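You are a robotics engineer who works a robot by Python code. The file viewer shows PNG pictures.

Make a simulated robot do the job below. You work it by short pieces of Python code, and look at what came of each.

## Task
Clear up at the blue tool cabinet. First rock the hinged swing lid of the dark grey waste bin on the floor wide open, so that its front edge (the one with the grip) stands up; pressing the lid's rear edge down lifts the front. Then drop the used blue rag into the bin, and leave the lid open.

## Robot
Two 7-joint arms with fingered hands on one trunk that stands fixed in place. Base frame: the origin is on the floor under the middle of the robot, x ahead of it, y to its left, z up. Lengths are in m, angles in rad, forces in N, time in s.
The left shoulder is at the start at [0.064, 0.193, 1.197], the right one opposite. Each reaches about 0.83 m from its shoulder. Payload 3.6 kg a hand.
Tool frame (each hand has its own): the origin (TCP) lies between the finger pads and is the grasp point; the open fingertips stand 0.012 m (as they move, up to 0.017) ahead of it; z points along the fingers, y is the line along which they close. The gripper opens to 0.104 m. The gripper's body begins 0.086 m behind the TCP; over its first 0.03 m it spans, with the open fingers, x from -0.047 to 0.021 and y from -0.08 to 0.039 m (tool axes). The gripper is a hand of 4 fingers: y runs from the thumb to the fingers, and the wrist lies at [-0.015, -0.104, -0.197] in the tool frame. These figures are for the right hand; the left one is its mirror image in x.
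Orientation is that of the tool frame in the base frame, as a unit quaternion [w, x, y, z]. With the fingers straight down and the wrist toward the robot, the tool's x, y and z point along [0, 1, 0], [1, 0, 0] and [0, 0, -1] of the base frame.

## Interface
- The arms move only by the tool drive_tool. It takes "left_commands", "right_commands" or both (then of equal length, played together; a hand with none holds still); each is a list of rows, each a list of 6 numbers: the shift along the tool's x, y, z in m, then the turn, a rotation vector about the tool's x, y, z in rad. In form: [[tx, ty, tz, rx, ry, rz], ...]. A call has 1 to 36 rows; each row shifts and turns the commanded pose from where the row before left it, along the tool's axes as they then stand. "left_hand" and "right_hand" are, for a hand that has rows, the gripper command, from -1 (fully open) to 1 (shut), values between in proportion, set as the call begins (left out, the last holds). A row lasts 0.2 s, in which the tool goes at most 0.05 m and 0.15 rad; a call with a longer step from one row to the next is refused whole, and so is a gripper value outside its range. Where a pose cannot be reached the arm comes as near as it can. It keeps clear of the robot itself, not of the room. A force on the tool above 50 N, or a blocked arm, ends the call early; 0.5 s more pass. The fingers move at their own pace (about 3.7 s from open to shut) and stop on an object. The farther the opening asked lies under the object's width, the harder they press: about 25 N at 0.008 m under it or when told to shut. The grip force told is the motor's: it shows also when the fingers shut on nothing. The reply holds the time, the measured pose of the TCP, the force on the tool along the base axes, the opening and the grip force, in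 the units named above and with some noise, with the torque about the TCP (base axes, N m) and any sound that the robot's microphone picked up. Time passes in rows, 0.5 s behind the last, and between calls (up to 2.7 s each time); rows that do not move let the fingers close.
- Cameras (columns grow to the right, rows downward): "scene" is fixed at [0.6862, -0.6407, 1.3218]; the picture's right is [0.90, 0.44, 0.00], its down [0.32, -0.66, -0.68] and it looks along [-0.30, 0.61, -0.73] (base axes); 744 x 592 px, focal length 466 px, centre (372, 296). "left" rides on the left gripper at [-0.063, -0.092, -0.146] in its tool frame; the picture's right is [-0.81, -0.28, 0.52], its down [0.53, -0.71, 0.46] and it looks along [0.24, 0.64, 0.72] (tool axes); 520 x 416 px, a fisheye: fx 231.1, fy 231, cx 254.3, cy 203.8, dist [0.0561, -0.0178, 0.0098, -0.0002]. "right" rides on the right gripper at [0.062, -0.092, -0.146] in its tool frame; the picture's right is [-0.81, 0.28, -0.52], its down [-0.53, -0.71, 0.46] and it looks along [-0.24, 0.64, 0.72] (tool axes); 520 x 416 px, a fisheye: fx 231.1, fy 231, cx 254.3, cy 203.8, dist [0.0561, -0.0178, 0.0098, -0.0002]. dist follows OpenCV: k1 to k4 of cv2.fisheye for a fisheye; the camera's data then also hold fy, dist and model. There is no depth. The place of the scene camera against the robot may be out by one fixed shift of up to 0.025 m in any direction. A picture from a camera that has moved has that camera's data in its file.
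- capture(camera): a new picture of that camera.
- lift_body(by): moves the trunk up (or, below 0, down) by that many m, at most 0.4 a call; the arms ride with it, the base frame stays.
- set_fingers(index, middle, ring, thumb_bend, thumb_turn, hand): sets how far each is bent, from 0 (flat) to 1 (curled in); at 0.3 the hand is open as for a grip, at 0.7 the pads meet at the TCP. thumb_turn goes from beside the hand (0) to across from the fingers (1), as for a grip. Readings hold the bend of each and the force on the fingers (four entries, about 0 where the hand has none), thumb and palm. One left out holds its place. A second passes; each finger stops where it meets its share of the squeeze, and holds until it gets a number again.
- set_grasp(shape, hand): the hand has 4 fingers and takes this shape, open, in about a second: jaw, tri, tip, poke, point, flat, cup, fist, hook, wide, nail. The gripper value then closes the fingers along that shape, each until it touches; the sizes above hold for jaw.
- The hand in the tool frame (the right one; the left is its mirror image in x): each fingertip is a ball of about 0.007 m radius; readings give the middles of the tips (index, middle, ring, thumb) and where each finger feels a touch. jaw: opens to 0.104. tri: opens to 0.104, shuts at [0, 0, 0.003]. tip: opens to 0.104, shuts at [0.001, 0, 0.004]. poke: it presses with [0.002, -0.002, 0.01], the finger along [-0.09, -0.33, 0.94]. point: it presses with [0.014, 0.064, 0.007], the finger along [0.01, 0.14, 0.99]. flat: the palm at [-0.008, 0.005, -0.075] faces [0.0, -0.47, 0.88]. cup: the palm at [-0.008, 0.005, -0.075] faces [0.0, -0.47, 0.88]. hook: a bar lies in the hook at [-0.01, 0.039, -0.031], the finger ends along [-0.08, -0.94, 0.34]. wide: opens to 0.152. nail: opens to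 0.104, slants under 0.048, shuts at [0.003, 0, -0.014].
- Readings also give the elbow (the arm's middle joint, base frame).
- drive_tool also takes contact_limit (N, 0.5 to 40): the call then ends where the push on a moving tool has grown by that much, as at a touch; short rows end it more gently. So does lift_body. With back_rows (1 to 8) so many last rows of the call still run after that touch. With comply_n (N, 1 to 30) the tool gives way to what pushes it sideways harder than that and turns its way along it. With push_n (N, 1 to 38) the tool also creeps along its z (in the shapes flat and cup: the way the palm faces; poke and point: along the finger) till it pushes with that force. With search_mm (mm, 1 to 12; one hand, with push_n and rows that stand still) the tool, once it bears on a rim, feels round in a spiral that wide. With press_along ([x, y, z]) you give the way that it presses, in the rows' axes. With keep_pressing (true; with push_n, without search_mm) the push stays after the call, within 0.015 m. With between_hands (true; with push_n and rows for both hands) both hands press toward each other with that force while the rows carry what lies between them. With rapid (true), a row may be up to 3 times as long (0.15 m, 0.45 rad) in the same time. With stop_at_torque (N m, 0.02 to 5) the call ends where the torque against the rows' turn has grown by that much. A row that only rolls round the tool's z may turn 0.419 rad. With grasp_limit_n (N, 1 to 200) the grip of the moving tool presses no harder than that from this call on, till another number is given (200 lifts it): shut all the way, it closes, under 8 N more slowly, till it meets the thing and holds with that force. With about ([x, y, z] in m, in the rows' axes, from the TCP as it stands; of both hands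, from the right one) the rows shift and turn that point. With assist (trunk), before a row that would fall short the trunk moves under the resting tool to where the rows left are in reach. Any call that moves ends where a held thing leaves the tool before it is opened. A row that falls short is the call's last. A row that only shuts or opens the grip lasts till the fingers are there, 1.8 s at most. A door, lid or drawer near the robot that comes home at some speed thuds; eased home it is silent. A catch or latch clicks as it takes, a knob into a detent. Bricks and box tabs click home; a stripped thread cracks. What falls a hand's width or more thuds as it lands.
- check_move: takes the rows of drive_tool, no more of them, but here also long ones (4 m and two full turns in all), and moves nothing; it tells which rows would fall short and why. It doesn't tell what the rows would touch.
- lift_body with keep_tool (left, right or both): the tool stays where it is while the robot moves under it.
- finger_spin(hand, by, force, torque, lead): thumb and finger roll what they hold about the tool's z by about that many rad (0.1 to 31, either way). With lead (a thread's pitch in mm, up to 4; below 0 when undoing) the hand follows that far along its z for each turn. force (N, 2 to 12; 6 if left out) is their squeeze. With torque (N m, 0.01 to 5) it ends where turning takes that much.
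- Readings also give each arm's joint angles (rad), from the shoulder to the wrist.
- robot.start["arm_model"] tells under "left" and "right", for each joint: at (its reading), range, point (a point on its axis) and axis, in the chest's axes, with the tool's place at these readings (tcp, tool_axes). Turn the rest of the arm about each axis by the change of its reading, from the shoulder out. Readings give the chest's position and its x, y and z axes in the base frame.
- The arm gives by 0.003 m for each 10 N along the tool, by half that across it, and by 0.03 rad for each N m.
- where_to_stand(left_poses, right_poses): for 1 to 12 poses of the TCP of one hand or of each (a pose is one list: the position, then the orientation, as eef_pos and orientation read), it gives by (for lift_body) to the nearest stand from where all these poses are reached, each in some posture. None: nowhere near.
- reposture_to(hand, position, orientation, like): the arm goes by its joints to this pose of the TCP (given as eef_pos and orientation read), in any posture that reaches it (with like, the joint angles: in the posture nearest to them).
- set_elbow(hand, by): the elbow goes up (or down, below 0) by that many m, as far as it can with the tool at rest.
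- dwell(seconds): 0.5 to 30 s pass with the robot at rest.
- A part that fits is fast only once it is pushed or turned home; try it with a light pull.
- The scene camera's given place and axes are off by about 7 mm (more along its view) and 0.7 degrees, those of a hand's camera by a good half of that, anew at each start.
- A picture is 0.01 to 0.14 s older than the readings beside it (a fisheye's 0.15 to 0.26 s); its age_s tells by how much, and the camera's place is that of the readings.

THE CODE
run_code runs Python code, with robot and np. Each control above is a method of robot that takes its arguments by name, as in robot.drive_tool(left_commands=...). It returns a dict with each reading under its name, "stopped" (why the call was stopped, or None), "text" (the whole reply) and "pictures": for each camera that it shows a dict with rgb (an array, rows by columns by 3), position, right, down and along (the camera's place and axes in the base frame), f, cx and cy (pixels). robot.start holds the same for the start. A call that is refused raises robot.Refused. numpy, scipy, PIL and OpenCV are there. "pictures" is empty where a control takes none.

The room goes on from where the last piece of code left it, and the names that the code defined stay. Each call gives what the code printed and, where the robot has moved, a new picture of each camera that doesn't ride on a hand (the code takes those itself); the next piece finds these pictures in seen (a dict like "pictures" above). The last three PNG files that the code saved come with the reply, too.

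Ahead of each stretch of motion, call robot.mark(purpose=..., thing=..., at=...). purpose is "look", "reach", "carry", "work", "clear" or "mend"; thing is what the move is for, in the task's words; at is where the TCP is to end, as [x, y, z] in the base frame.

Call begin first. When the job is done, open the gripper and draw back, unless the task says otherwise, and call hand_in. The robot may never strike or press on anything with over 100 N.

Request:
begin()

```text
The code runs in /workdir/runs/start0.
t: 0.0
left_eef_pos: [0.5811, -0.0217, 0.8793]
left_orientation: [0.0, 0.707, 0.707, 0.0]
left_force: [0.1, -0.5, -0.3]
left_torque: [0.01, -0.01, 0.02]
left_finger_gap: 0.1036
left_gripper_force: 0.0
left_shape: jaw
left_bend: [0.3, 0.3, 0.3, 0.3, 0.97]
left_finger forces: [0.0, 0.0, 0.1, 0.0, 0.0, 0.0]
left_fingertips: [[-0.0067, 0.0583, 0.0026], [0.0106, 0.059, 0.004], [0.0284, 0.0607, -0.0002], [-0.001, -0.0595, 0.0022]]
left_joint angles: [1.3, 0.161, -0.962, 1.525, 0.262, -1.518, 0.932]
left_elbow: [0.3114, 0.2215, 1.0046]
right_eef_pos: [0.3365, -0.4449, 0.6896]
right_orientation: [-0.001, 0.707, 0.707, 0.0]
right_force: [-0.4, -0.5, -0.1]
right_torque: [-0.01, -0.01, -0.03]
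right_finger_gap: 0.1037
right_gripper_force: 0.0
right_shape: jaw
right_bend: [0.3, 0.3, 0.3, 0.3, 0.97]
right_finger forces: [0.0, 0.0, 0.1, 0.0, 0.0, 0.0]
right_fingertips: [[0.0066, 0.0583, 0.0031], [-0.0117, 0.0587, 0.0035], [-0.0286, 0.0591, -0.0006], [-0.0003, -0.0587, 0.0019]]
right_joint angles: [-0.176, 1.002, 0.047, 1.688, 0.831, -0.408, 0.183]
right_elbow: [-0.011, -0.4601, 1.0444]
trunk travel left (down, up): [-0.429, 0.107]
chest position: [0.0464, -0.0003, 1.2053]
chest axes: [[0.9017, 0.0, -0.4324], [0.0, 1.0, 0.0], [0.4324, 0.0, 0.9017]]
at 0 s; pictures: scene
```

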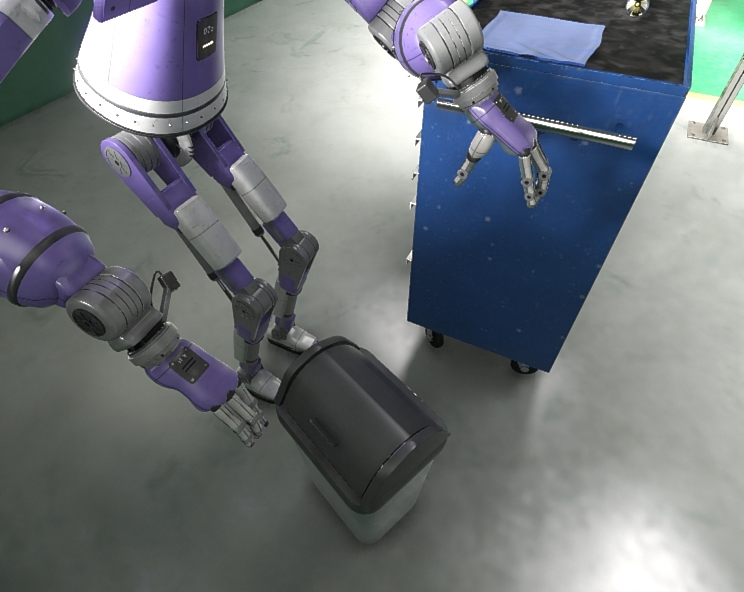

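```python
from PIL import Image
import cv2, json
print(robot.start.keys())
print(robot.start['arm_model'])
P={}
for c in ['scene','left','right']:
    r=robot.capture(camera=c)
    P[c]=r['pictures'][c]
    print({k:v for k,v in P[c].items() if k!='rgb'})
def sv(im,name,s=2,box=None):
    I=Image.fromarray(np.asarray(im).astype(np.uint8))
    if box: I=I.crop(box)
    I=I.resize((int(I.width*s),int(I.height*s)),Image.LANCZOS); I.save(name)
sv(P['scene']['rgb'],'a.png',4,(250,310,480,560))
sv(P['left']['rgb'],'l.png',2)
sv(P['right']['rgb'],'r.png',2)
P0=dict(P)
```

```text
dict_keys(['stopped', 'text', 't', 'left_eef_pos', 'left_orientation', 'left_force', 'left_torque', 'left_finger_gap', 'left_gripper_force', 'left_shape', 'left_bend', 'left_finger forces', 'left_fingertips', 'left_joint angles', 'left_elbow', 'right_eef_pos', 'right_orientation', 'right_force', 'right_torque', 'right_finger_gap', 'right_gripper_force', 'right_shape', 'right_bend', 'right_finger forces', 'right_fingertips', 'right_joint angles', 'right_elbow', 'trunk travel left (down, up)', 'chest position', 'chest axes', 'pictures', 'arm_model'])
{'left': {'at': [1.30097, 0.16022, -0.96255, 1.52594, 0.26215, -1.51756, 0.9327], 'range': [[-1.15192, 2.96706], [-0.40143, 2.56563], [-2.56563, 2.56563], [0.03491, 2.51327], [-2.86234, 2.86234], [-2.00713, 2.00713], [-3.00197, 3.00197]], 'point': [[0.02, 0.1246, 0.0], [0.02, 0.1926, 0.0], [0.1091, 0.2075, -0.0246], [0.325, 0.2188, -0.0671], [0.3819, 0.1505, -0.029], [0.4447, -0.0066, 0.0696], [0.4936, -0.0065, 0.0443]], 'axis': [[0.0, -1.0, 0.0], [0.2666, 0.0, 0.9638], [-0.9515, -0.1596, 0.2631], [-0.1309, -0.5642, -0.8152], [-0.3209, 0.8021, -0.5036], [-0.3694, -0.5956, -0.7133], [-0.8879, -0.0001, 0.46]], 'slides': [False, False, False, False, False, False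, False], 'tcp': [0.6242, -0.0215, -0.0631], 'tool_axes': [[-0.0001, 1.0, 0.0001], [0.9017, 0.0, 0.4323], [0.4323, 0.0001, -0.9017]]}, 'right': {'at': [-0.17663, 1.00112, 0.04643, 1.68686, 0.83043, -0.40911, 0.18413], 'range': [[-1.15192, 2.96706], [-0.40143, 2.56563], [-2.56563, 2.56563], [0.03491, 2.51327], [-2.86234, 2.86234], [-2.00713, 2.00713], [-3.00197, 3.00197]], 'point': [[0.02, -0.1246, 0.0], [0.02, -0.1926, 0.0], [0.0111, -0.2714, -0.0497], [0.0193, -0.4561, -0.1697], [0.1116, -0.4738, -0.1924], [0.3064, -0.4596, -0.207], [0.3552, -0.4596, -0.2323]], 'axis': [[0.0, -1.0, 0.0], [-0.9845, 0.0, 0.1757], [-0.0947, -0.8421, -0.531], [0.1021, -0.5388, 0.8362], [0.9946, 0.0727, -0.0746], [0.0841, -0.983, 0.163], [0.888, -0.0003, -0.4598]], 'slides': [False, False, False, False, False, False, False], 'tcp': [0.4858, -0.4447, -0.3397], 'tool_axes': [[0.0001, 1.0, -0.0004], [0.9016, 0.0001, 0.4325], [0.4325, -0.0004, -0.9016]]}}
{'position': array([ 0.6862, -0.6407,  1.3218]), 'right': array([0.8999, 0.4361, 0.    ]), 'down': array([ 0.319 , -0.6581, -0.682 ]), 'along': array([-0.2974,  0.6137, -0.7314]), 'f': 465.6, 'cx': 372.0, 'cy': 296.0, 'age_s': 0.052}
{'position': array([ 0.4882, -0.0847,  1.0257]), 'right': array([-0.2739, -0.8102, -0.5183]), 'down': array([-0.7135,  0.5325, -0.4555]), 'along': array([ 0.6451,  0.245 , -0.7238]), 'f': 231.1, 'cx': 254.3, 'cy': 203.8, 'fy': 231.0, 'dist': array([ 0.0561, -0.0178,  0.0098, -0.0002]), 'model': 'fisheye', 'age_s': 0.211}
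{'position': array([ 0.2438, -0.3817,  0.8365]), 'right': array([ 0.2749, -0.8102,  0.5176]), 'down': array([-0.7125, -0.5332, -0.4562]), 'along': array([ 0.6457, -0.2434, -0.7238]), 'f': 231.1, 'cx': 254.3, 'cy': 203.8, 'fy': 231.0, 'dist': array([ 0.0561, -0.0178,  0.0098, -0.0002]), 'model': 'fisheye', 'age_s': 0.247}
at 0 s; pictures: a.png, l.png, r.png
```

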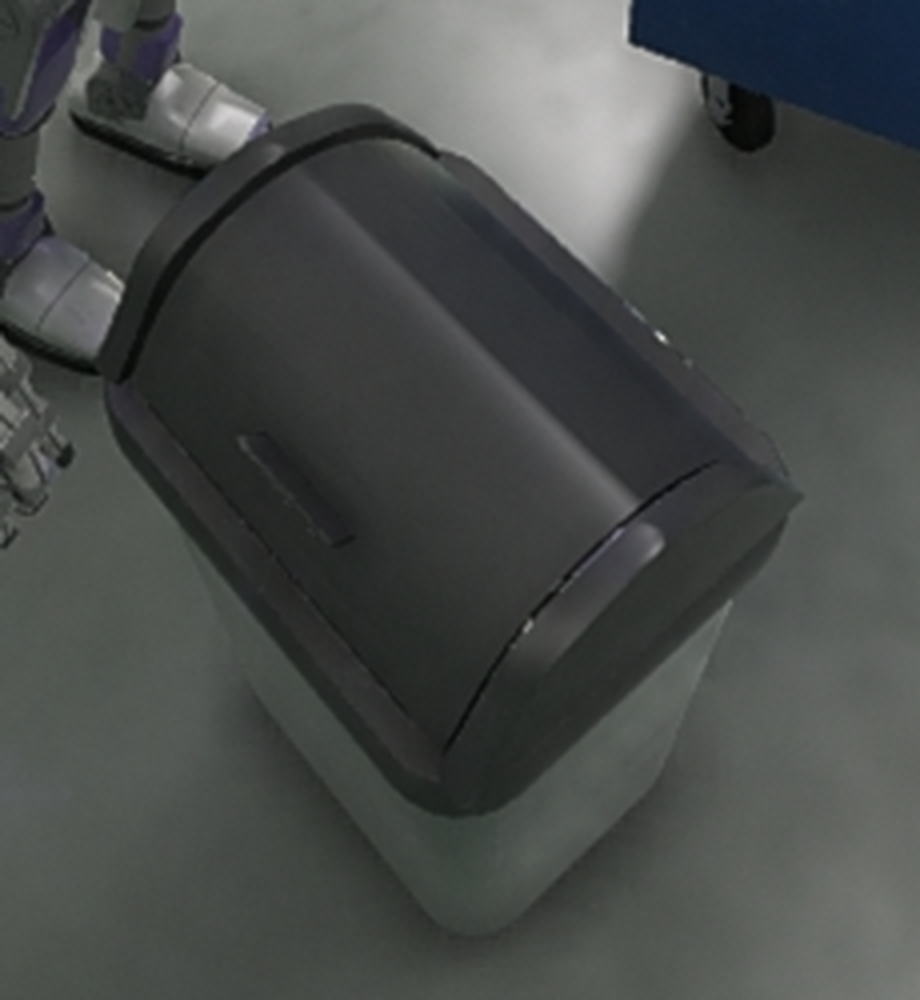

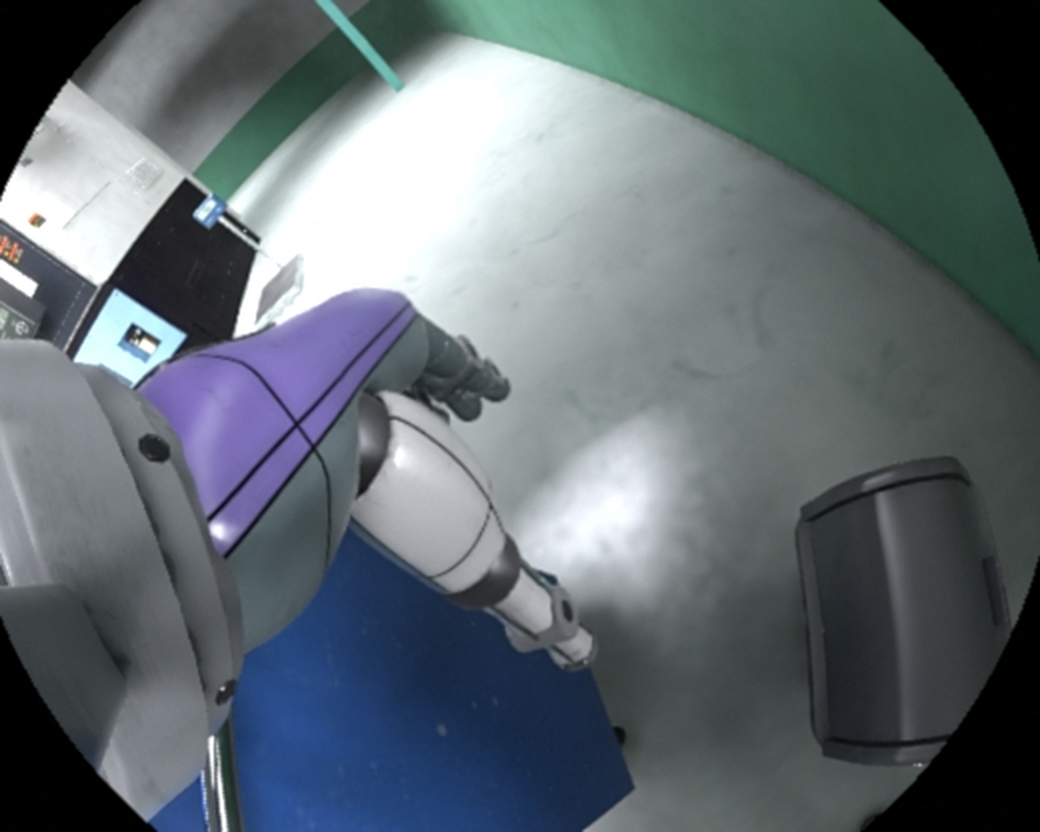

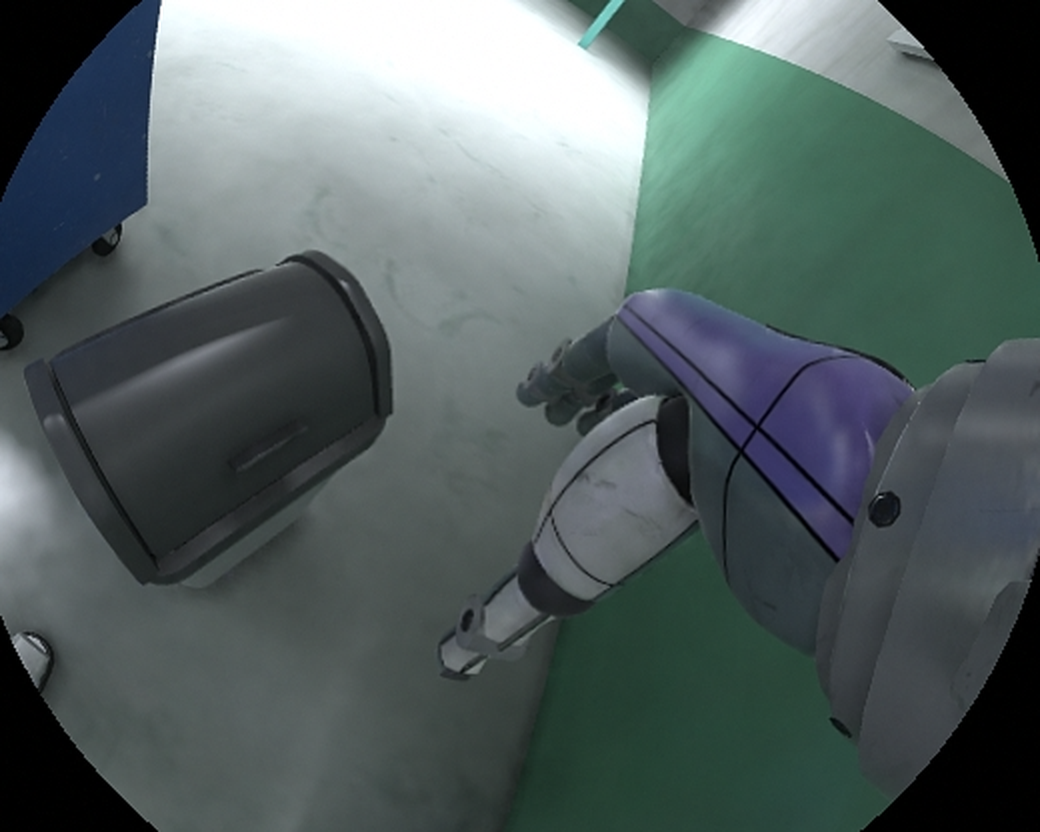

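```python
from scipy.spatial.transform import Rotation as R
def ray(c,u,v):
    if c.get('model')=='fisheye':
        x=(u-c['cx'])/c['f']; y=(v-c['cy'])/c['fy']
        td=np.hypot(x,y); k=c['dist']; t=td
        for i in range(30):
            f=t*(1+k[0]*t**2+k[1]*t**4+k[2]*t**6+k[3]*t**8)-td
            df=1+3*k[0]*t**2+5*k[1]*t**4+7*k[2]*t**6+9*k[3]*t**8
            t-=f/df
        s=np.sin(t)/max(td,1e-9)
        d=c['right']*x*s+c['down']*y*s+c['along']*np.cos(t)
    else:
        d=c['right']*(u-c['cx'])/c['f']+c['down']*(v-c['cy'])/c['f']+c['along']
    return np.array(c['position']),d/np.linalg.norm(d)
def proj(c,p):
    d=np.array(p)-c['position']; x,y,z=d@c['right'],d@c['down'],d@c['along']
    if c.get('model')=='fisheye':
        r=np.hypot(x,y); t=np.arctan2(r,z); k=c['dist']
        td=t*(1+k[0]*t**2+k[1]*t**4+k[2]*t**6+k[3]*t**8)
        return np.array([c['cx']+c['f']*td*x/r,c['cy']+c['fy']*td*y/r])
    return np.array([c['cx']+c['f']*x/z,c['cy']+c['f']*y/z])
def tri(*obs):
    A=np.zeros((3,3));b=np.zeros(3)
    for c,u,v in obs:
        o,d=ray(c,u,v); M=np.eye(3)-np.outer(d,d); A+=M;b+=M@o
    p=np.linalg.solve(A,b)
    return p.round(4),[(proj(c,p)-[u,v]).round(1) for c,u,v in obs]
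def atz(c,u,v,z):
    o,d=ray(c,u,v); return o+d*(z-o[2])/d[2]
from PIL import ImageDraw
def crop(c,name,box,s=5,gam=1.0,pts=None,step=20):
    im=(255*(c['rgb']/255.)**gam).astype(np.uint8)
    I=Image.fromarray(im).crop(box); I=I.resize((I.width*s,I.height*s),Image.BICUBIC)
    D=ImageDraw.Draw(I)
    for u in range((box[0]//step+1)*step,box[2],step):
        X=(u-box[0]+.5)*s; D.line([(X,0),(X,10)],fill='yellow'); D.text((X+2,10),str(u),fill='yellow')
    for v in range((box[1]//step+1)*step,box[3],step):
        Y=(v-box[1]+.5)*s; D.line([(0,Y),(10,Y)],fill='yellow'); D.text((12,Y-4),str(v),fill='yellow')
    if pts is not None:
        for p in pts:
            u,v=proj(c,p); X=(u-box[0]+.5)*s;Y=(v-box[1]+.5)*s
            D.ellipse([X-2,Y-2,X+2,Y+2],fill='red')
    I.save(name)
crop(P['scene'],'a.png',(260,320,460,550),5,0.6)
crop(P['right'],'r.png',(0,110,210,310),5,0.6)
crop(P['left'],'l.png',(380,210,520,400),5,0.6)
```

```text
at 0 s; pictures: a.png, r.png, l.png
```

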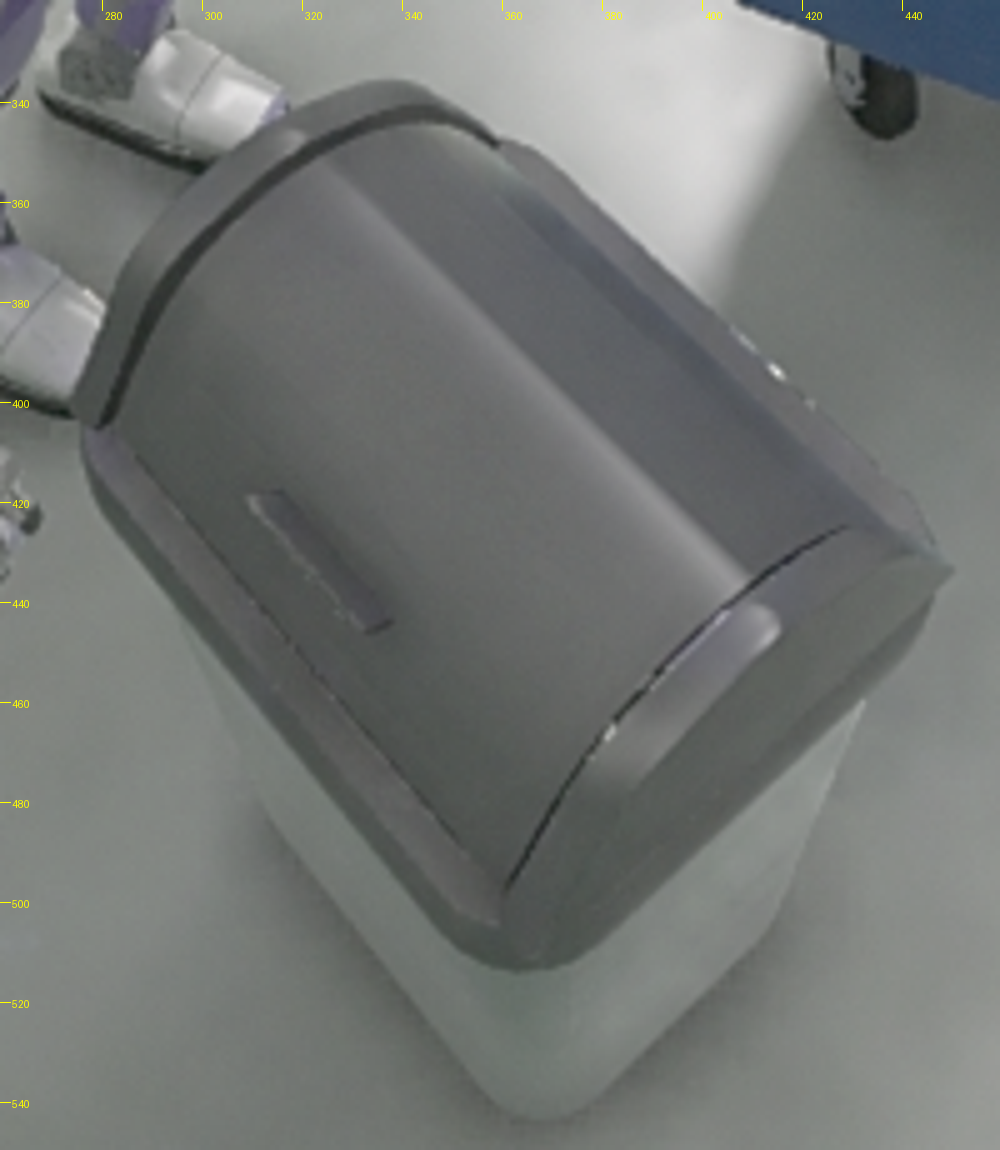

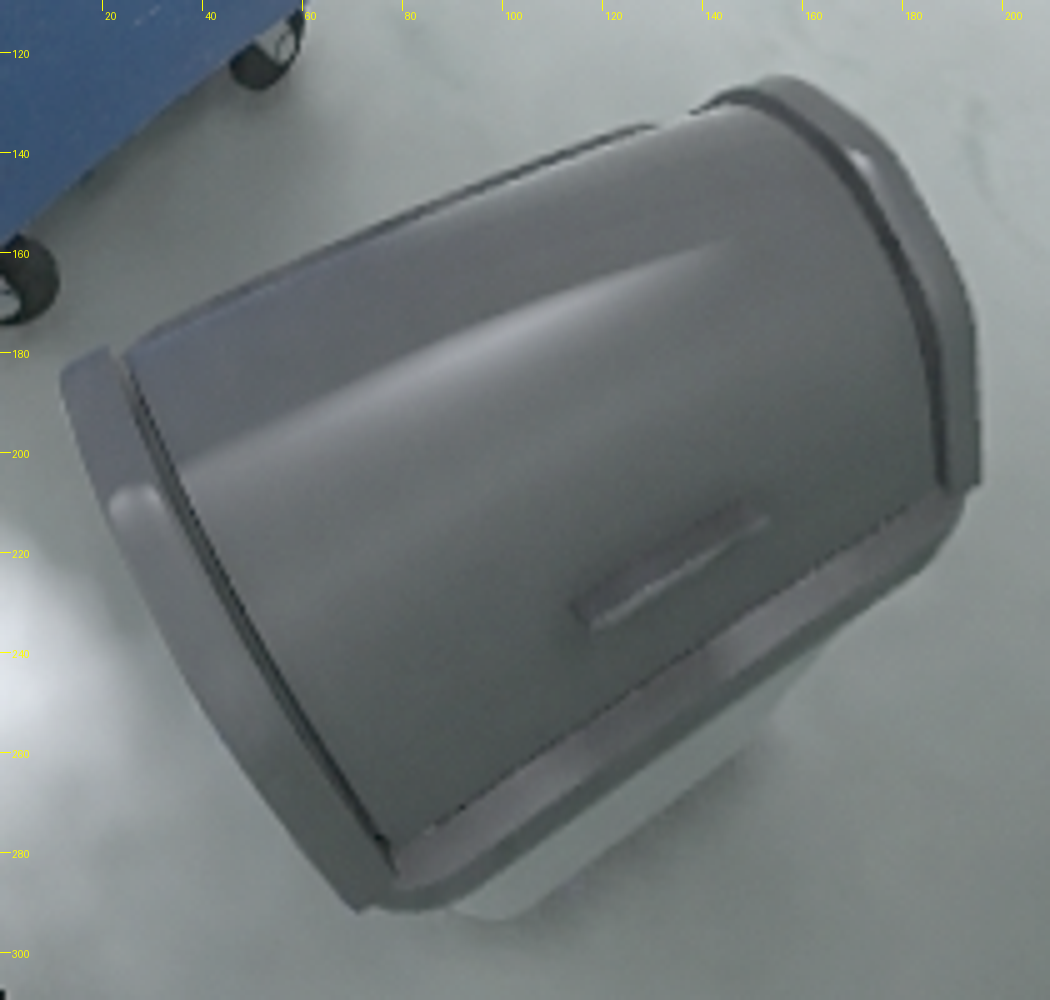

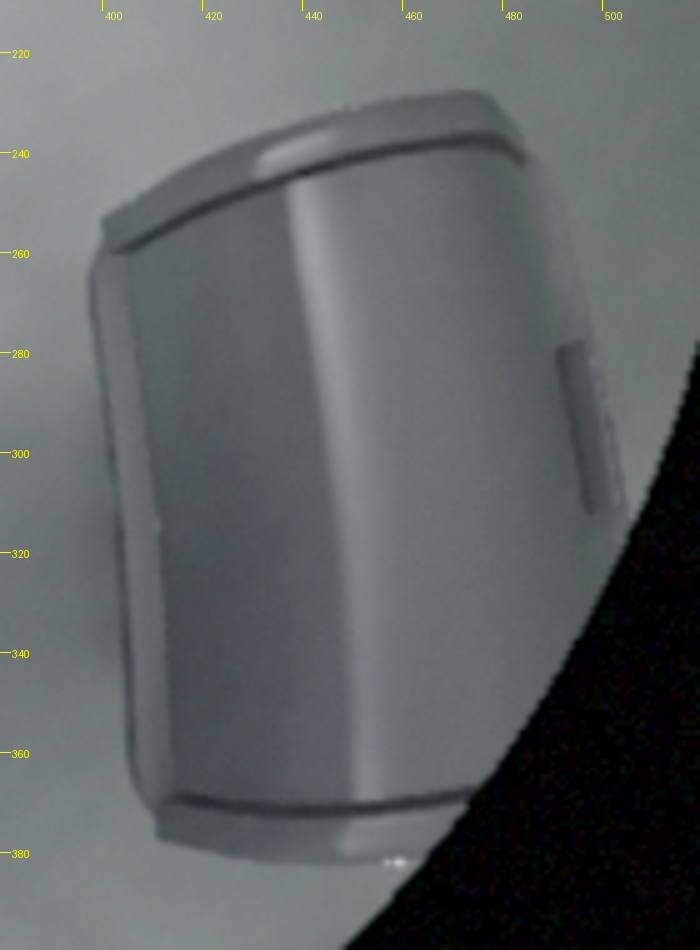

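```python
S,L,Rr=P0['scene'],P0['left'],P0['right']
print('near front outer',tri((S,274,401),(Rr,71,291.5)))
print('far front outer',tri((S,367,511),(Rr,195.5,206)))
print('far rear outer',tri((S,450,433.5),(L,400,253)))
print('grip near',tri((S,309.5,419),(Rr,118,235)))
print('grip far',tri((S,333,446),(Rr,153.5,213.5),(L,496,277.5)))
print('near front inner',tri((S,280,405),(Rr,78.5,283)))
print('far front inner',tri((S,360,500),(Rr,188,207)))
print('near rear inner',tri((S,359.5,348.5),(L,413,369)))
print('cab corner bottom far',tri((S,550,372),(Rr,73.5,102),(L,317,394)))
for uv in [(367,543),(312,478),(414,505)]: print(atz(S,*uv,0))
crop(S,'a.png',(400,0,744,200),3,0.8)
```

```text
near front outer (array([ 0.254 , -0.272 ,  0.4096]), [array([-5.9,  5.1]), array([-5.6, -8.4])])
far front outer (array([ 0.5398, -0.387 ,  0.3991]), [array([-6.2,  6.4]), array([-3.8, -6. ])])
far rear outer (array([ 0.6283, -0.1824,  0.4455]), [array([-4.8,  0. ]), array([-3.1, -2.3])])
grip near (array([ 0.3679, -0.2973,  0.4622]), [array([-5.6,  5.9]), array([-5.5, -8. ])])
grip far (array([ 0.4381, -0.3304,  0.4692]), [array([-7.1,  6.3]), array([-1.9, -8.7]), array([-1.3,  2.3])])
near front inner (array([ 0.273 , -0.2759,  0.4125]), [array([-5.9,  5.2]), array([-5.6, -8.3])])
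far front inner (array([ 0.521 , -0.3753,  0.4067]), [array([-5.4,  5.6]), array([-3.5, -5.4])])
near rear inner (array([ 0.3804, -0.0846,  0.4695]), [array([-1.9, -0.6]), array([-1.3, -1.6])])
cab corner bottom far (array([0.5888, 0.0391, 0.4819]), [array([-86.3, -34.6]), array([ -5.6, -31.9]), array([  4.1, -85.3])])
[ 0.51954227 -0.32645702  0.        ]
[ 0.3038653  -0.24302394  0.        ]
[ 0.59316181 -0.18508898  0.        ]
at 0 s; pictures: a.png
```

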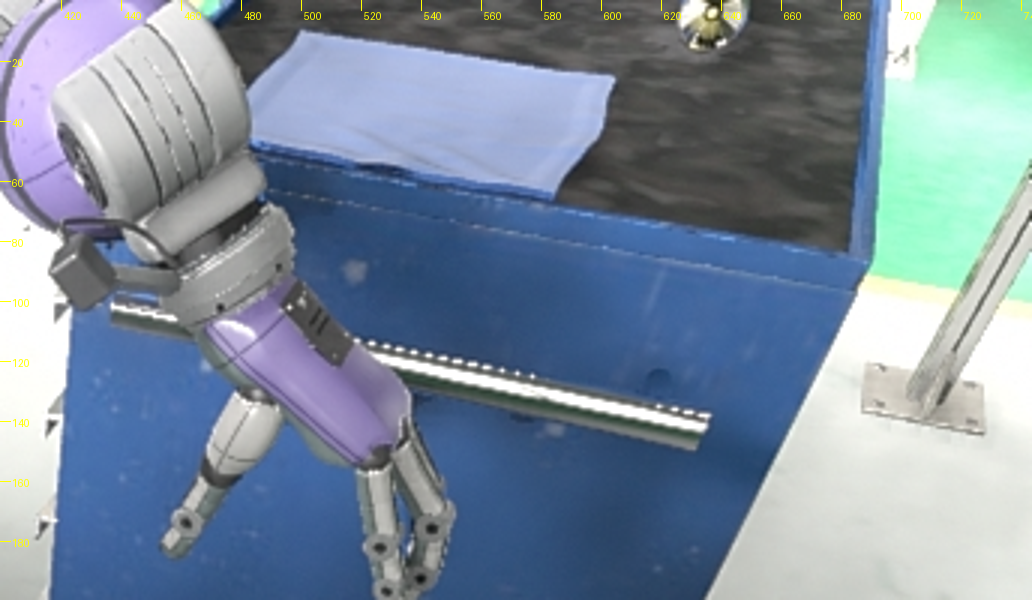

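```python
def Rq(q): return R.from_quat([q[1],q[2],q[3],q[0]])
def tips(r,h):
    return np.array(r[h+'_eef_pos'])+Rq(r[h+'_orientation']).apply(np.array(r[h+'_fingertips']))
st=robot.start
tl,tr=tips(st,'left'),tips(st,'right')
print(tl,tr)
print([proj(S,p).round(1) for p in tl],[proj(S,p).round(1) for p in tr])
crop(S,'a.png',(440,120,570,220),8,0.8,tl,10)
crop(S,'b.png',(190,360,290,460),9,0.8,tr,10)
```

```text
[[ 0.6394 -0.0284  0.8767]
 [ 0.6401 -0.0111  0.8753]
 [ 0.6418  0.0067  0.8795]
 [ 0.5216 -0.0227  0.8771]] [[ 0.39479556 -0.43829556  0.68642688]
 [ 0.39519498 -0.45659498  0.68600043]
 [ 0.39560076 -0.47350076  0.69007595]
 [ 0.27779737 -0.44519737  0.68778261]]
[array([518.4, 221.6]), array([521.3, 216.2]), array([525.7, 208.1]), array([447. , 199.6])] [array([252.1, 438.8]), array([244.8, 449.9]), array([237.1, 459.1]), array([185.6, 410.5])]
at 0 s; pictures: a.png, b.png
```

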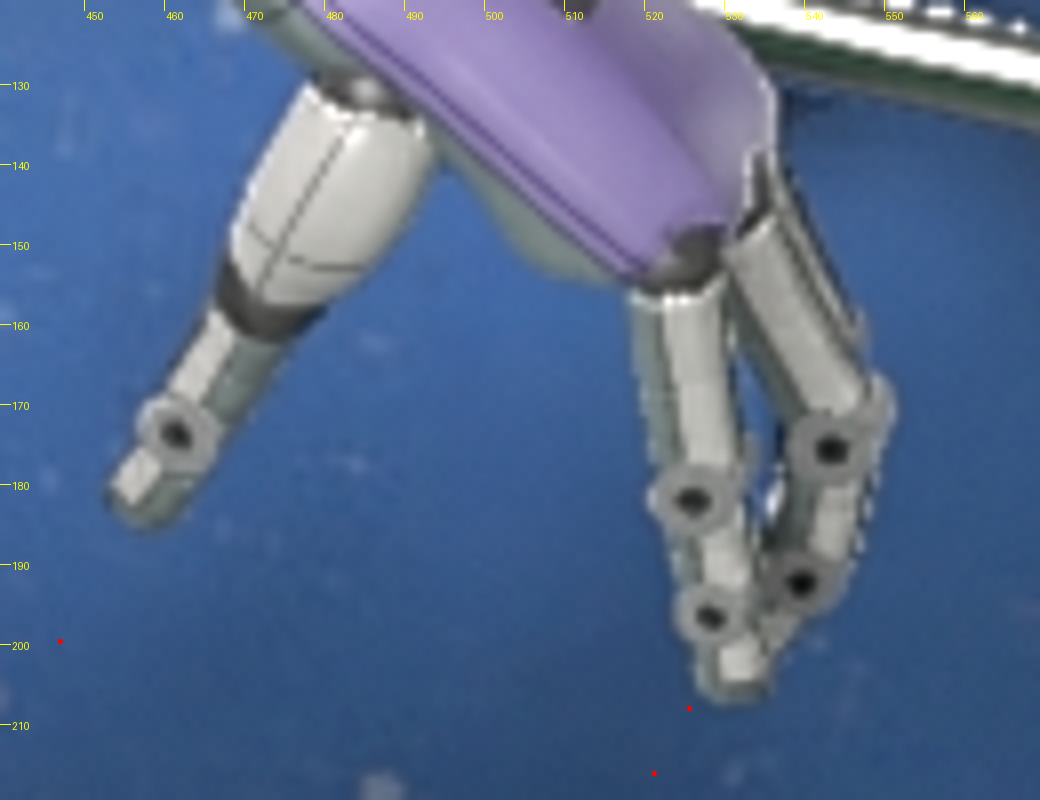

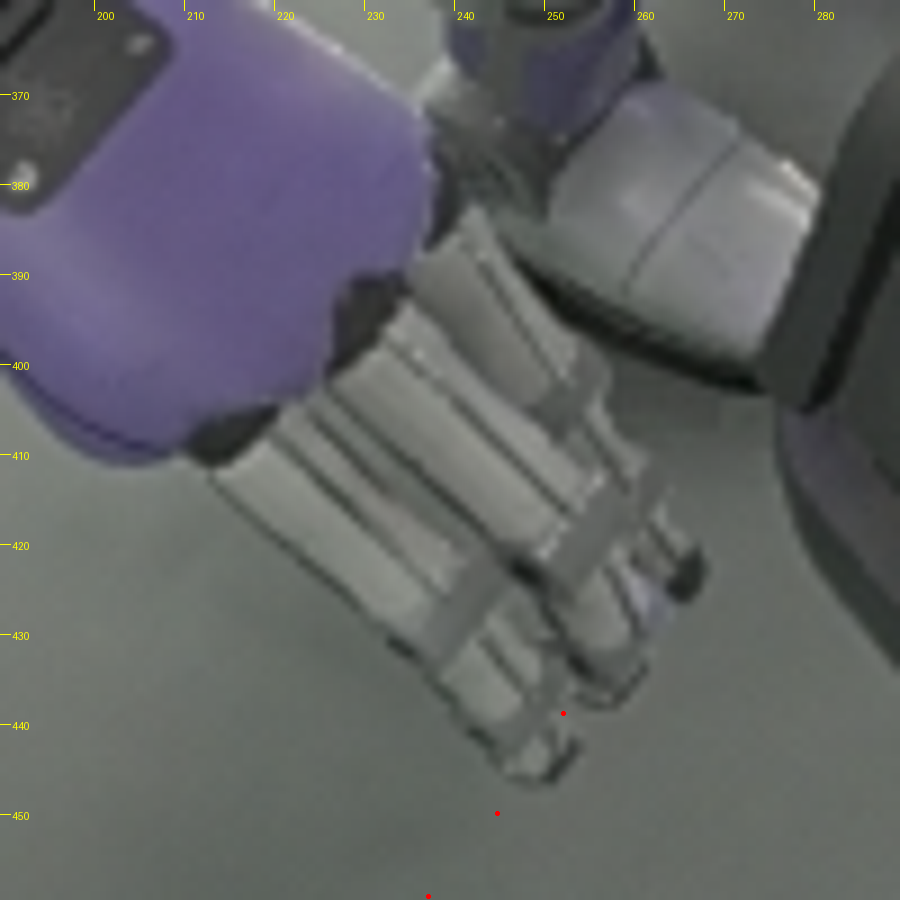

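```python
from scipy.optimize import least_squares
known=[(tl[3],(458,181)),(tl[0],(531,202.5)),(tr[0],(263.5,422.5)),(tr[1],(256.5,433.5)),(tr[2],(248.5,442.5))]
pairs={'nfo':[('S',274,401),('R',71,291.5)],'ffo':[('S',367,511),('R',195.5,206)],'fro':[('S',450,433.5),('L',400,253)],
'gn':[('S',309.5,419),('R',118,235)],'gf':[('S',333,446),('R',153.5,213.5),('L',496,277.5)],'nfi':[('S',280,405),('R',78.5,283)],'ffi':[('S',360,500),('R',188,207)],'nri':[('S',359.5,348.5),('L',413,369)],
'cabn':[('S',408,320),('L',317,394)],'cabf':[('S',550,372),('R',73.5,102)]}
def adj(c,x):
    d=dict(c); r=R.from_rotvec(x[3:6])
    d['position']=c['position']+x[:3]
    for k in ['right','down','along']: d[k]=r.apply(c[k])
    return d
names=list(pairs)
def res(x):
    C={'S':adj(S,x[:6]),'L':adj(L,x[6:12]),'R':adj(Rr,x[12:18])}
    o=[x[:3]/0.015,x[3:6]/0.009,x[6:9]/0.003,x[9:12]/0.005,x[12:15]/0.003,x[15:18]/0.005]
    for p,uv in known: o.append((proj(C['S'],p)-uv)/1.0)
    for i,n in enumerate(names):
        for c,u,v in pairs[n]: o.append(proj(C[c],x[18+3*i:21+3*i])-[u,v])
    return np.concatenate(o)
C0={'S':S,'L':L,'R':Rr}
x0=np.concatenate([np.zeros(18)]+[tri(*[(C0[c],u,v) for c,u,v in pairs[n]])[0] for n in names])
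sol=least_squares(res,x0,loss='soft_l1'); x=sol.x
print(x[:18].reshape(3,6).round(4)); print(res(x).round(1))
for i,n in enumerate(names): print(n,x[18+3*i:21+3*i].round(3))
xS=x[:6].copy(); S1=adj(S,xS);L1=adj(L,x[6:12]);R1=adj(Rr,x[12:18])
```

```text
[[-0.0063 -0.0121 -0.0173 -0.0145  0.0032  0.0017]
 [-0.0012  0.0006 -0.0004  0.0013  0.0017 -0.0013]
 [ 0.0011 -0.0002  0.0004 -0.0002 -0.001  -0.0017]]
[-0.4 -0.8 -1.2 -1.6  0.4  0.2 -0.4  0.2 -0.1  0.3  0.3 -0.3  0.4 -0.1
  0.1 -0.  -0.2 -0.3  0.   0.3  0.1  0.  -0.1 -0.1 -0.3 -0.1  0.2 -0.1
 -0.2  0.1 -0.1 -0.1 -0.2  0.1 -0.2 -0.2  0.2 -0.   0.2  0.1  0.  -0.
  0.   0.  -0.1  0.1  0.1 -0.2 -0.1  0.3 -0.2  0.1 -0.1 -0.1  0.5 -0.4
  0.4  0.7 -0.  -0.  -0.  -0.  -0.1 -0.  -0.1 -0.1  0.  -0.   0.   0. ]
nfo [ 0.25  -0.283  0.391]
ffo [ 0.538 -0.402  0.393]
fro [ 0.626 -0.192  0.401]
gn [ 0.366 -0.311  0.453]
gf [ 0.436 -0.341  0.454]
nfi [ 0.269 -0.288  0.396]
ffi [ 0.519 -0.391  0.401]
nri [ 0.361 -0.084  0.406]
cabn [0.356 0.255 0.137]
cabf [0.812 0.27  0.114]
at 0 s; pictures: none, as the robot has not moved
```

```python
BC=np.array([0.438,-0.2375,0]); U=np.array([0.288,-0.119,0]);U/=np.linalg.norm(U); V=np.array([-U[1],U[0],0]); Z=np.array([0,0,1.])
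def B(u,v,z): return BC+U*u+V*v+Z*z
def toB(p): d=np.array(p)-BC; return np.array([d@U,d@V,d[2]])
def onplane(c,u,v,p0,n):
    o,d=ray(c,u,v); return o+d*((p0-o)@n)/(d@n)
# far gap in the scene (inner top edge of the far cheek)
for X,Y in [(507,888),(560,795),(610,733),(660,678),(720,615),(780,565),(845,527)]:
    print('farcheek',toB(onplane(S1,260+X/5-.5,320+Y/5-.5,B(0.136,0,0),U)).round(3))
for X,Y in [(112,420),(150,340),(200,265),(260,200),(320,158),(380,128),(420,122),(460,130),(495,148)]:
    print('lid near edge',toB(onplane(S1,260+X/5-.5,320+Y/5-.5,B(-0.133,0,0),U)).round(3))
for X,Y in [(125,252),(200,215),(290,182),(380,158),(470,146),(500,150),(522,165)]:
    print('lid far edge L',toB(onplane(L1,380+X/5-.5,210+Y/5-.5,B(0.133,0,0),U)).round(3))
for X,Y in [(128,270),(158,525),(172,780)]:
    print('rear edge L',toB(atz(L1,380+X/5-.5,210+Y/5-.5,0.40)).round(3))
print(toB([0.366,-0.311,0.453]),toB([0.436,-0.341,0.454]))
# cabinet
for z in [0.10,0.12,0.14]: print(atz(S1,408,320,z),atz(S1,550,372,z))
for z in [0.8,0.85,0.9,0.95]: print(z,atz(S1,688,90,z),atz(S1,484,50,z))
crop(L1,'l.png',(60,280,340,416),4,0.8)
crop(S1,'a.png',(380,0,744,400),3,0.8)
```

```text
farcheek [ 0.136 -0.111  0.421]
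farcheek [ 0.136 -0.084  0.464]
farcheek [ 0.136 -0.06   0.48 ]
farcheek [ 0.136 -0.036  0.489]
farcheek [ 0.136 -0.006  0.498]
farcheek [0.136 0.025 0.495]
farcheek [0.136 0.062 0.477]
lid near edge [-0.133 -0.107  0.402]
lid near edge [-0.133 -0.08   0.439]
lid near edge [-0.133 -0.05   0.466]
lid near edge [-0.133 -0.017  0.482]
lid near edge [-0.133  0.016  0.482]
lid near edge [-0.133  0.048  0.474]
lid near edge [-0.133  0.07   0.459]
lid near edge [-0.133  0.092  0.433]
lid near edge [-0.133  0.112  0.4  ]
lid far edge L [0.133 0.107 0.417]
lid far edge L [0.133 0.073 0.459]
lid far edge L [0.133 0.032 0.482]
lid far edge L [ 0.133 -0.01   0.486]
lid far edge L [ 0.133 -0.061  0.468]
lid far edge L [ 0.133 -0.084  0.447]
lid far edge L [ 0.133 -0.11   0.407]
rear edge L [0.127 0.106 0.4  ]
rear edge L [-0.001  0.108  0.4  ]
rear edge L [-0.123  0.109  0.4  ]
[-0.03847515 -0.09542491  0.453     ] [ 0.03767609 -0.09641972  0.454     ]
[0.34576434 0.28312877 0.1       ] [0.8138465  0.28071895 0.1       ]
[0.35131174 0.26758874 0.12      ] [0.81162172 0.26521894 0.12      ]
[0.35685914 0.25204871 0.14      ] [0.80939694 0.24971893 0.14      ]
0.8 [0.87008627 0.69391239 0.8       ] [0.34958444 0.73422742 0.8       ]
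0.85 [0.85123337 0.56044657 0.85      ] [0.38231683 0.59676611 0.85      ]
0.9 [0.83238047 0.42698075 0.9       ] [0.41504922 0.4593048  0.9       ]
0.95 [0.81352758 0.29351493 0.95      ] [0.44778161 0.32184348 0.95      ]
at 0 s; pictures: l.png, a.png
```

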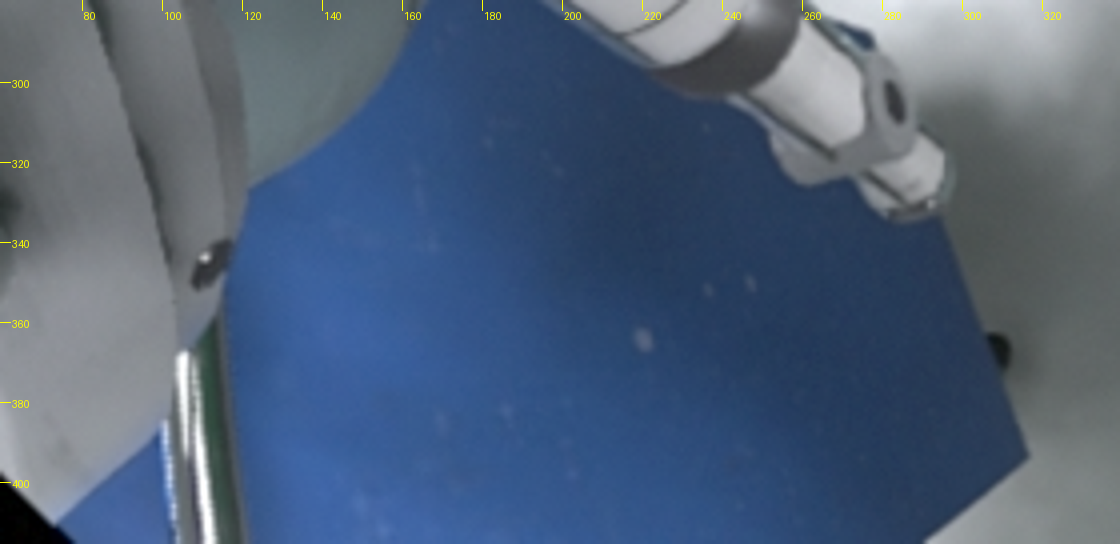

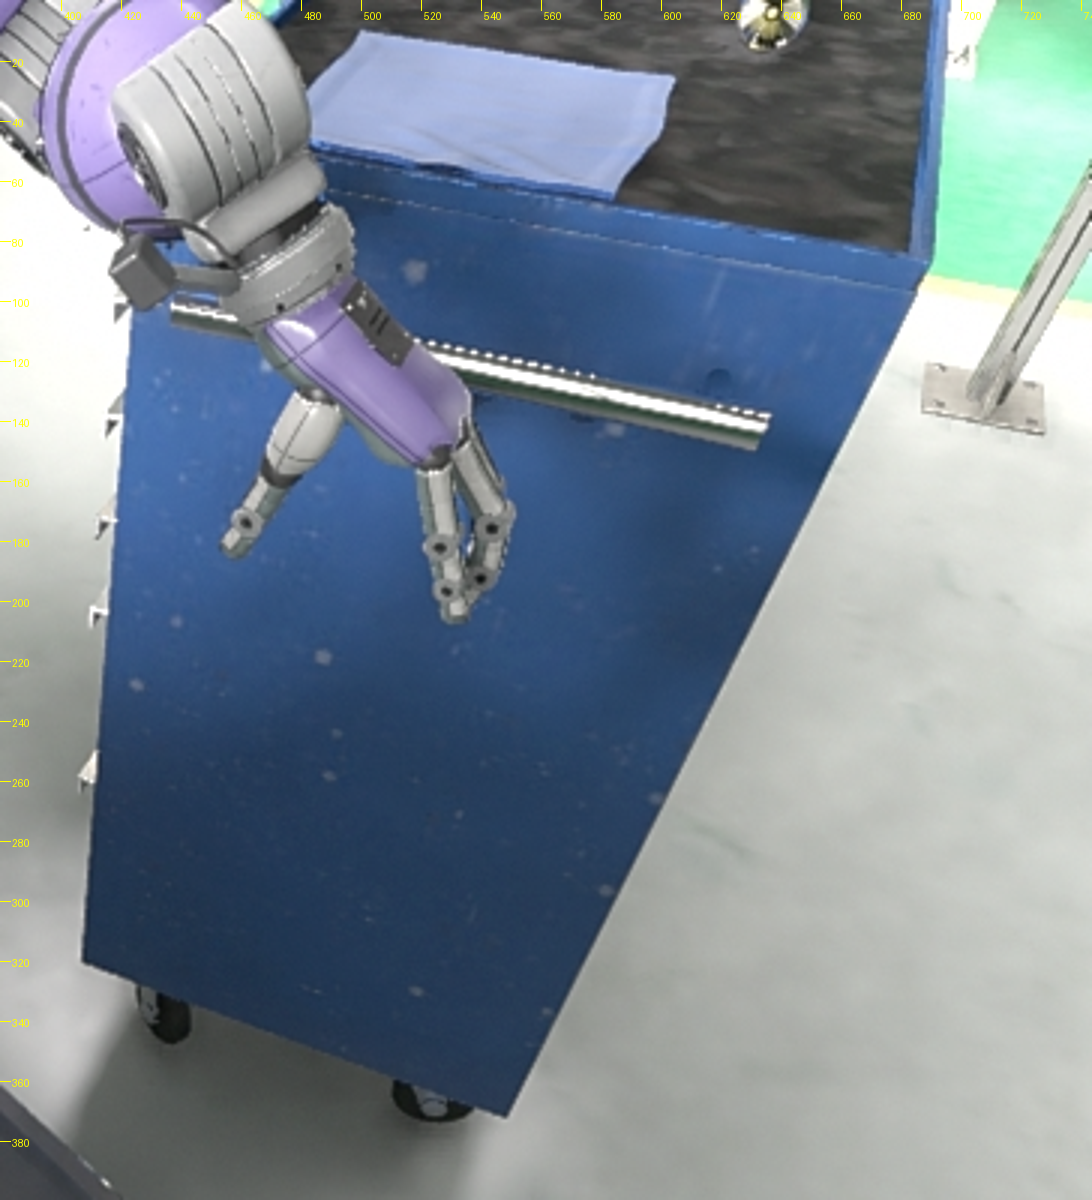

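```python
def yz(c,u,v):
    o,d=ray(c,u,v); return o[1:],d[1:]
o1,d1=yz(S1,600,137);o2,d2=yz(L1,110.5,390)
t=np.linalg.solve(np.c_[d1,-d2],o2-o1); bar=o1+t[0]*d1; print('bar',bar, atz(S1,437,104,bar[1]),atz(S1,634,143,bar[1]))
Y=np.array([0,1.,0])
for uv in [(690,86),(685,95),(489,55),(489,63)]: print(uv,onplane(S1,*uv,np.array([0,0.265,0]),Y))
for z in [0.94,0.955]:
    print(z,[atz(S1,*uv,z).round(3) for uv in [(499.5,10),(604,25),(584,64),(482,46),(637,12)]])
def Q(Rm): 
    q=Rm.as_quat(); return [q[3],q[0],q[1],q[2]]
def axes(y,z):
    z=np.array(z,float);z/=np.linalg.norm(z); y=np.array(y,float); y-=z*(y@z); y/=np.linalg.norm(y)
    return R.from_matrix(np.c_[np.cross(y,z),y,z])
def pressR(a): # tool z slanted by a toward -V
    a=np.radians(a); return axes(V*np.cos(a)-Z*np.sin(a),-Z*np.cos(a)-V*np.sin(a))
tipT=np.array([-0.011,0.059,0.004])
def pp(u,v,z,a,tip=tipT):
    r=pressR(a); return list(B(u,v,z)-r.apply(tip))+Q(r)
for u in [0,-0.05]:
    print(robot.where_to_stand(right_poses=[pp(u,0.085,0.48,35),pp(u,0.06,0.41,45),pp(u,0.0,0.38,60)])['text'])
Rd=axes([1,0,0],[0,0,-1])
print(robot.where_to_stand(left_poses=[[0.56,0.37,0.95]+Q(Rd),[0.56,0.37,1.15]+Q(Rd)])['text'])
for yy in [U,-V]:
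  for v in [0.07,-0.08]:
    print(robot.where_to_stand(left_poses=[list(B(0,v,0.52))+Q(axes(yy,-Z))])['text'])
print(robot.check_move(left_commands=[[0,0,-0.17,0,0,0],[0.39,0,0,0,0,0]]))
```

```text
bar [0.32095839 0.82558208] [0.36284789 0.31859312 0.82558208] [0.77202398 0.32493215 0.82558208]
(690, 86) [0.80954178 0.265      0.96724508]
(685, 95) [0.80874969 0.265      0.95222869]
(489, 55) [0.47214622 0.265      0.96353801]
(489, 63) [0.47466162 0.265      0.94965402]
0.94 [array([0.402, 0.605, 0.94 ]), array([0.641, 0.599, 0.94 ]), array([0.635, 0.361, 0.94 ]), array([0.431, 0.368, 0.94 ]), array([0.698, 0.722, 0.94 ])]
0.955 [array([0.414, 0.553, 0.955]), array([0.642, 0.548, 0.955]), array([0.637, 0.319, 0.955]), array([0.441, 0.326, 0.955]), array([0.698, 0.665, 0.955])]
by: -0.3
by: -0.3
by: 0.0
by: -0.3
by: None
by: -0.4
by: -0.4
{'stopped': None, 'text': 'every row is in reach\nleft fingertips at the last pose, as now bent (base frame): [[0.639, 0.362, 1.046], [0.64, 0.379, 1.045], [0.641, 0.396, 1.049], [0.522, 0.368, 1.047]]', 'every row is in reach': '', 'left fingertips at the last pose, as now bent (base frame)': [[0.639, 0.362, 1.046], [0.64, 0.379, 1.045], [0.641, 0.396, 1.049], [0.522, 0.368, 1.047]], 'pictures': {}}
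at 0 s; pictures: scene
```

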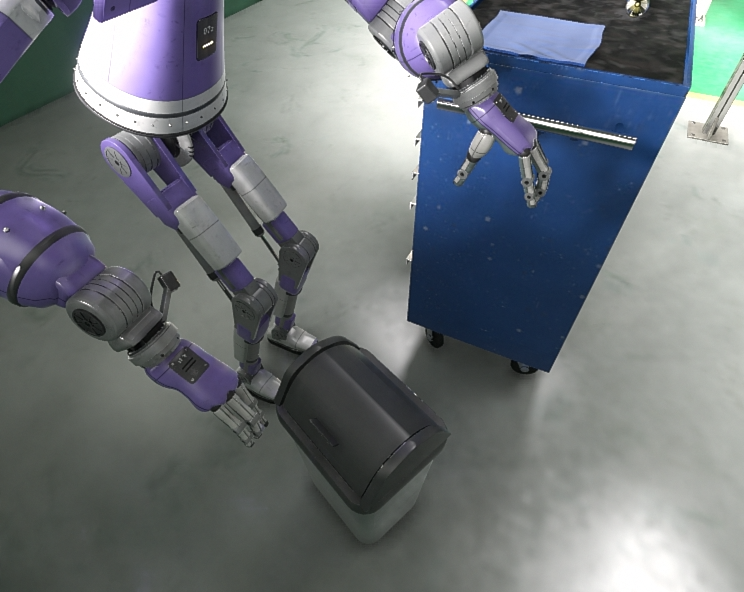

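```python
AM=robot.start['arm_model']
def fk(h,q,cp,ca):
    m=AM[h]; Rm=np.eye(3); t=np.zeros(3); pts=[]
    for i in range(7):
        p=np.array(m['point'][i]); a=np.array(m['axis'][i]); a=a/np.linalg.norm(a)
        pts.append(Rm@p+t)
        r=R.from_rotvec(a*(q[i]-m['at'][i])).as_matrix()
        t=Rm@(p-r@p)+t; Rm=Rm@r
    C=np.array(ca).T; cp=np.array(cp)
    return C@(Rm@np.array(m['tcp'])+t)+cp, C@Rm@np.array(m['tool_axes']).T, np.array(pts)@C.T+cp
cp0,ca0=st['chest position'],st['chest axes']
for h in ['left','right']:
    p,Rm,pts=fk(h,st[h+'_joint angles'],cp0,ca0); print(p,Rm.round(2),pts.round(3),sep='\n')
    print(np.linalg.norm(pts[3]-pts[1]),np.linalg.norm(pts[5]-pts[3]))
def ik(h,p,Rt,q0,cp,ca,w=0.002):
    lo,hi=np.array(AM[h]['range']).T
    def f(q):
        pp_,Rm,_=fk(h,q,cp,ca)
        return np.r_[pp_-p,0.3*(R.from_matrix(Rm)*Rt.inv()).as_rotvec(),w*(q-q0)]
    s=least_squares(f,np.clip(q0,lo+.011,hi-.011),bounds=(lo+.01,hi-.01))
    return s.x,np.linalg.norm(s.fun[:6])
q=np.array(st['left_joint angles'])
for p in [[0.58,0.05,1.0],[0.57,0.2,1.05],[0.55,0.42,1.03],[0.54,0.43,0.96],[0.54,0.43,1.1],[0.54,0.43,1.15]]:
    q,e=ik('left',np.array(p),Rd,q,cp0,ca0); print(p,q.round(2),round(e,4),fk('left',q,cp0,ca0)[2][3].round(3))
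print(robot.check_move(right_commands=[[0.25,0.1,0.2,0,0,0]])['text'])
print(robot.check_move(left_commands=[[-0.2,-0.13,0.3,0,0,0]])['text'])
```

```text
[ 0.58193111 -0.02092668  0.87774338]
[[-0.  1. -0.]
 [ 1.  0.  0.]
 [ 0. -0. -1.]]
[[ 0.064  0.124  1.197]
 [ 0.064  0.192  1.197]
 [ 0.134  0.207  1.136]
 [ 0.31   0.219  1.004]
 [ 0.378  0.151  1.014]
 [ 0.478 -0.006  1.075]
 [ 0.511 -0.006  1.031]]
0.3133959699642386 0.28951894855419197
[ 0.33859345 -0.44484385  0.68979037]
[[-0.  1.  0.]
 [ 1.  0. -0.]
 [-0.  0. -1.]]
[[ 0.064 -0.125  1.197]
 [ 0.064 -0.193  1.197]
 [ 0.035 -0.272  1.156]
 [-0.009 -0.457  1.044]
 [ 0.064 -0.474  0.984]
 [ 0.234 -0.46   0.887]
 [ 0.267 -0.46   0.843]]
0.31341947473509285 0.28953874989657546
[0.58, 0.05, 1.0] [ 1.44  0.31 -0.79  1.75  0.47 -1.77  0.82] 0.0 [0.331 0.267 1.049]
[0.57, 0.2, 1.05] [ 1.41  0.63 -0.54  1.86  0.72 -1.78  0.62] 0.0 [0.293 0.365 1.07 ]
[0.55, 0.42, 1.03] [ 1.13  0.99 -0.16  1.64  0.99 -1.51  0.14] 0.0 [0.197 0.451 1.08 ]
[0.54, 0.43, 0.96] [ 0.9   1.   -0.09  1.65  0.97 -1.34  0.11] 0.0 [0.165 0.453 1.055]
[0.54, 0.43, 1.1] [ 1.33  1.01 -0.17  1.6   1.02 -1.68  0.12] 0.0 [0.215 0.453 1.11 ]
[0.54, 0.43, 1.15] [ 1.53  0.98 -0.23  1.53  1.01 -1.79  0.09] 0.0 [0.237 0.447 1.137]
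every row is in reach
right fingertips at the last pose, as now bent (base frame): [[0.495, -0.189, 0.486], [0.496, -0.206, 0.485], [0.496, -0.223, 0.489], [0.378, -0.195, 0.487]]
left hand would fall short: row 1 (row 1: joint 2 at its end (1 is at the shoulder); short by 0.073 m and 0.0 rad; the last pose is in reach with the trunk moved by -0.15 m; with assist the robot looks for a place from which the rows are in reach)
left fingertips at the last pose, as now bent (base frame): [[0.509, -0.228, 0.576], [0.51, -0.211, 0.575], [0.511, -0.194, 0.579], [0.392, -0.222, 0.577]]
at 0 s; pictures: scene
```

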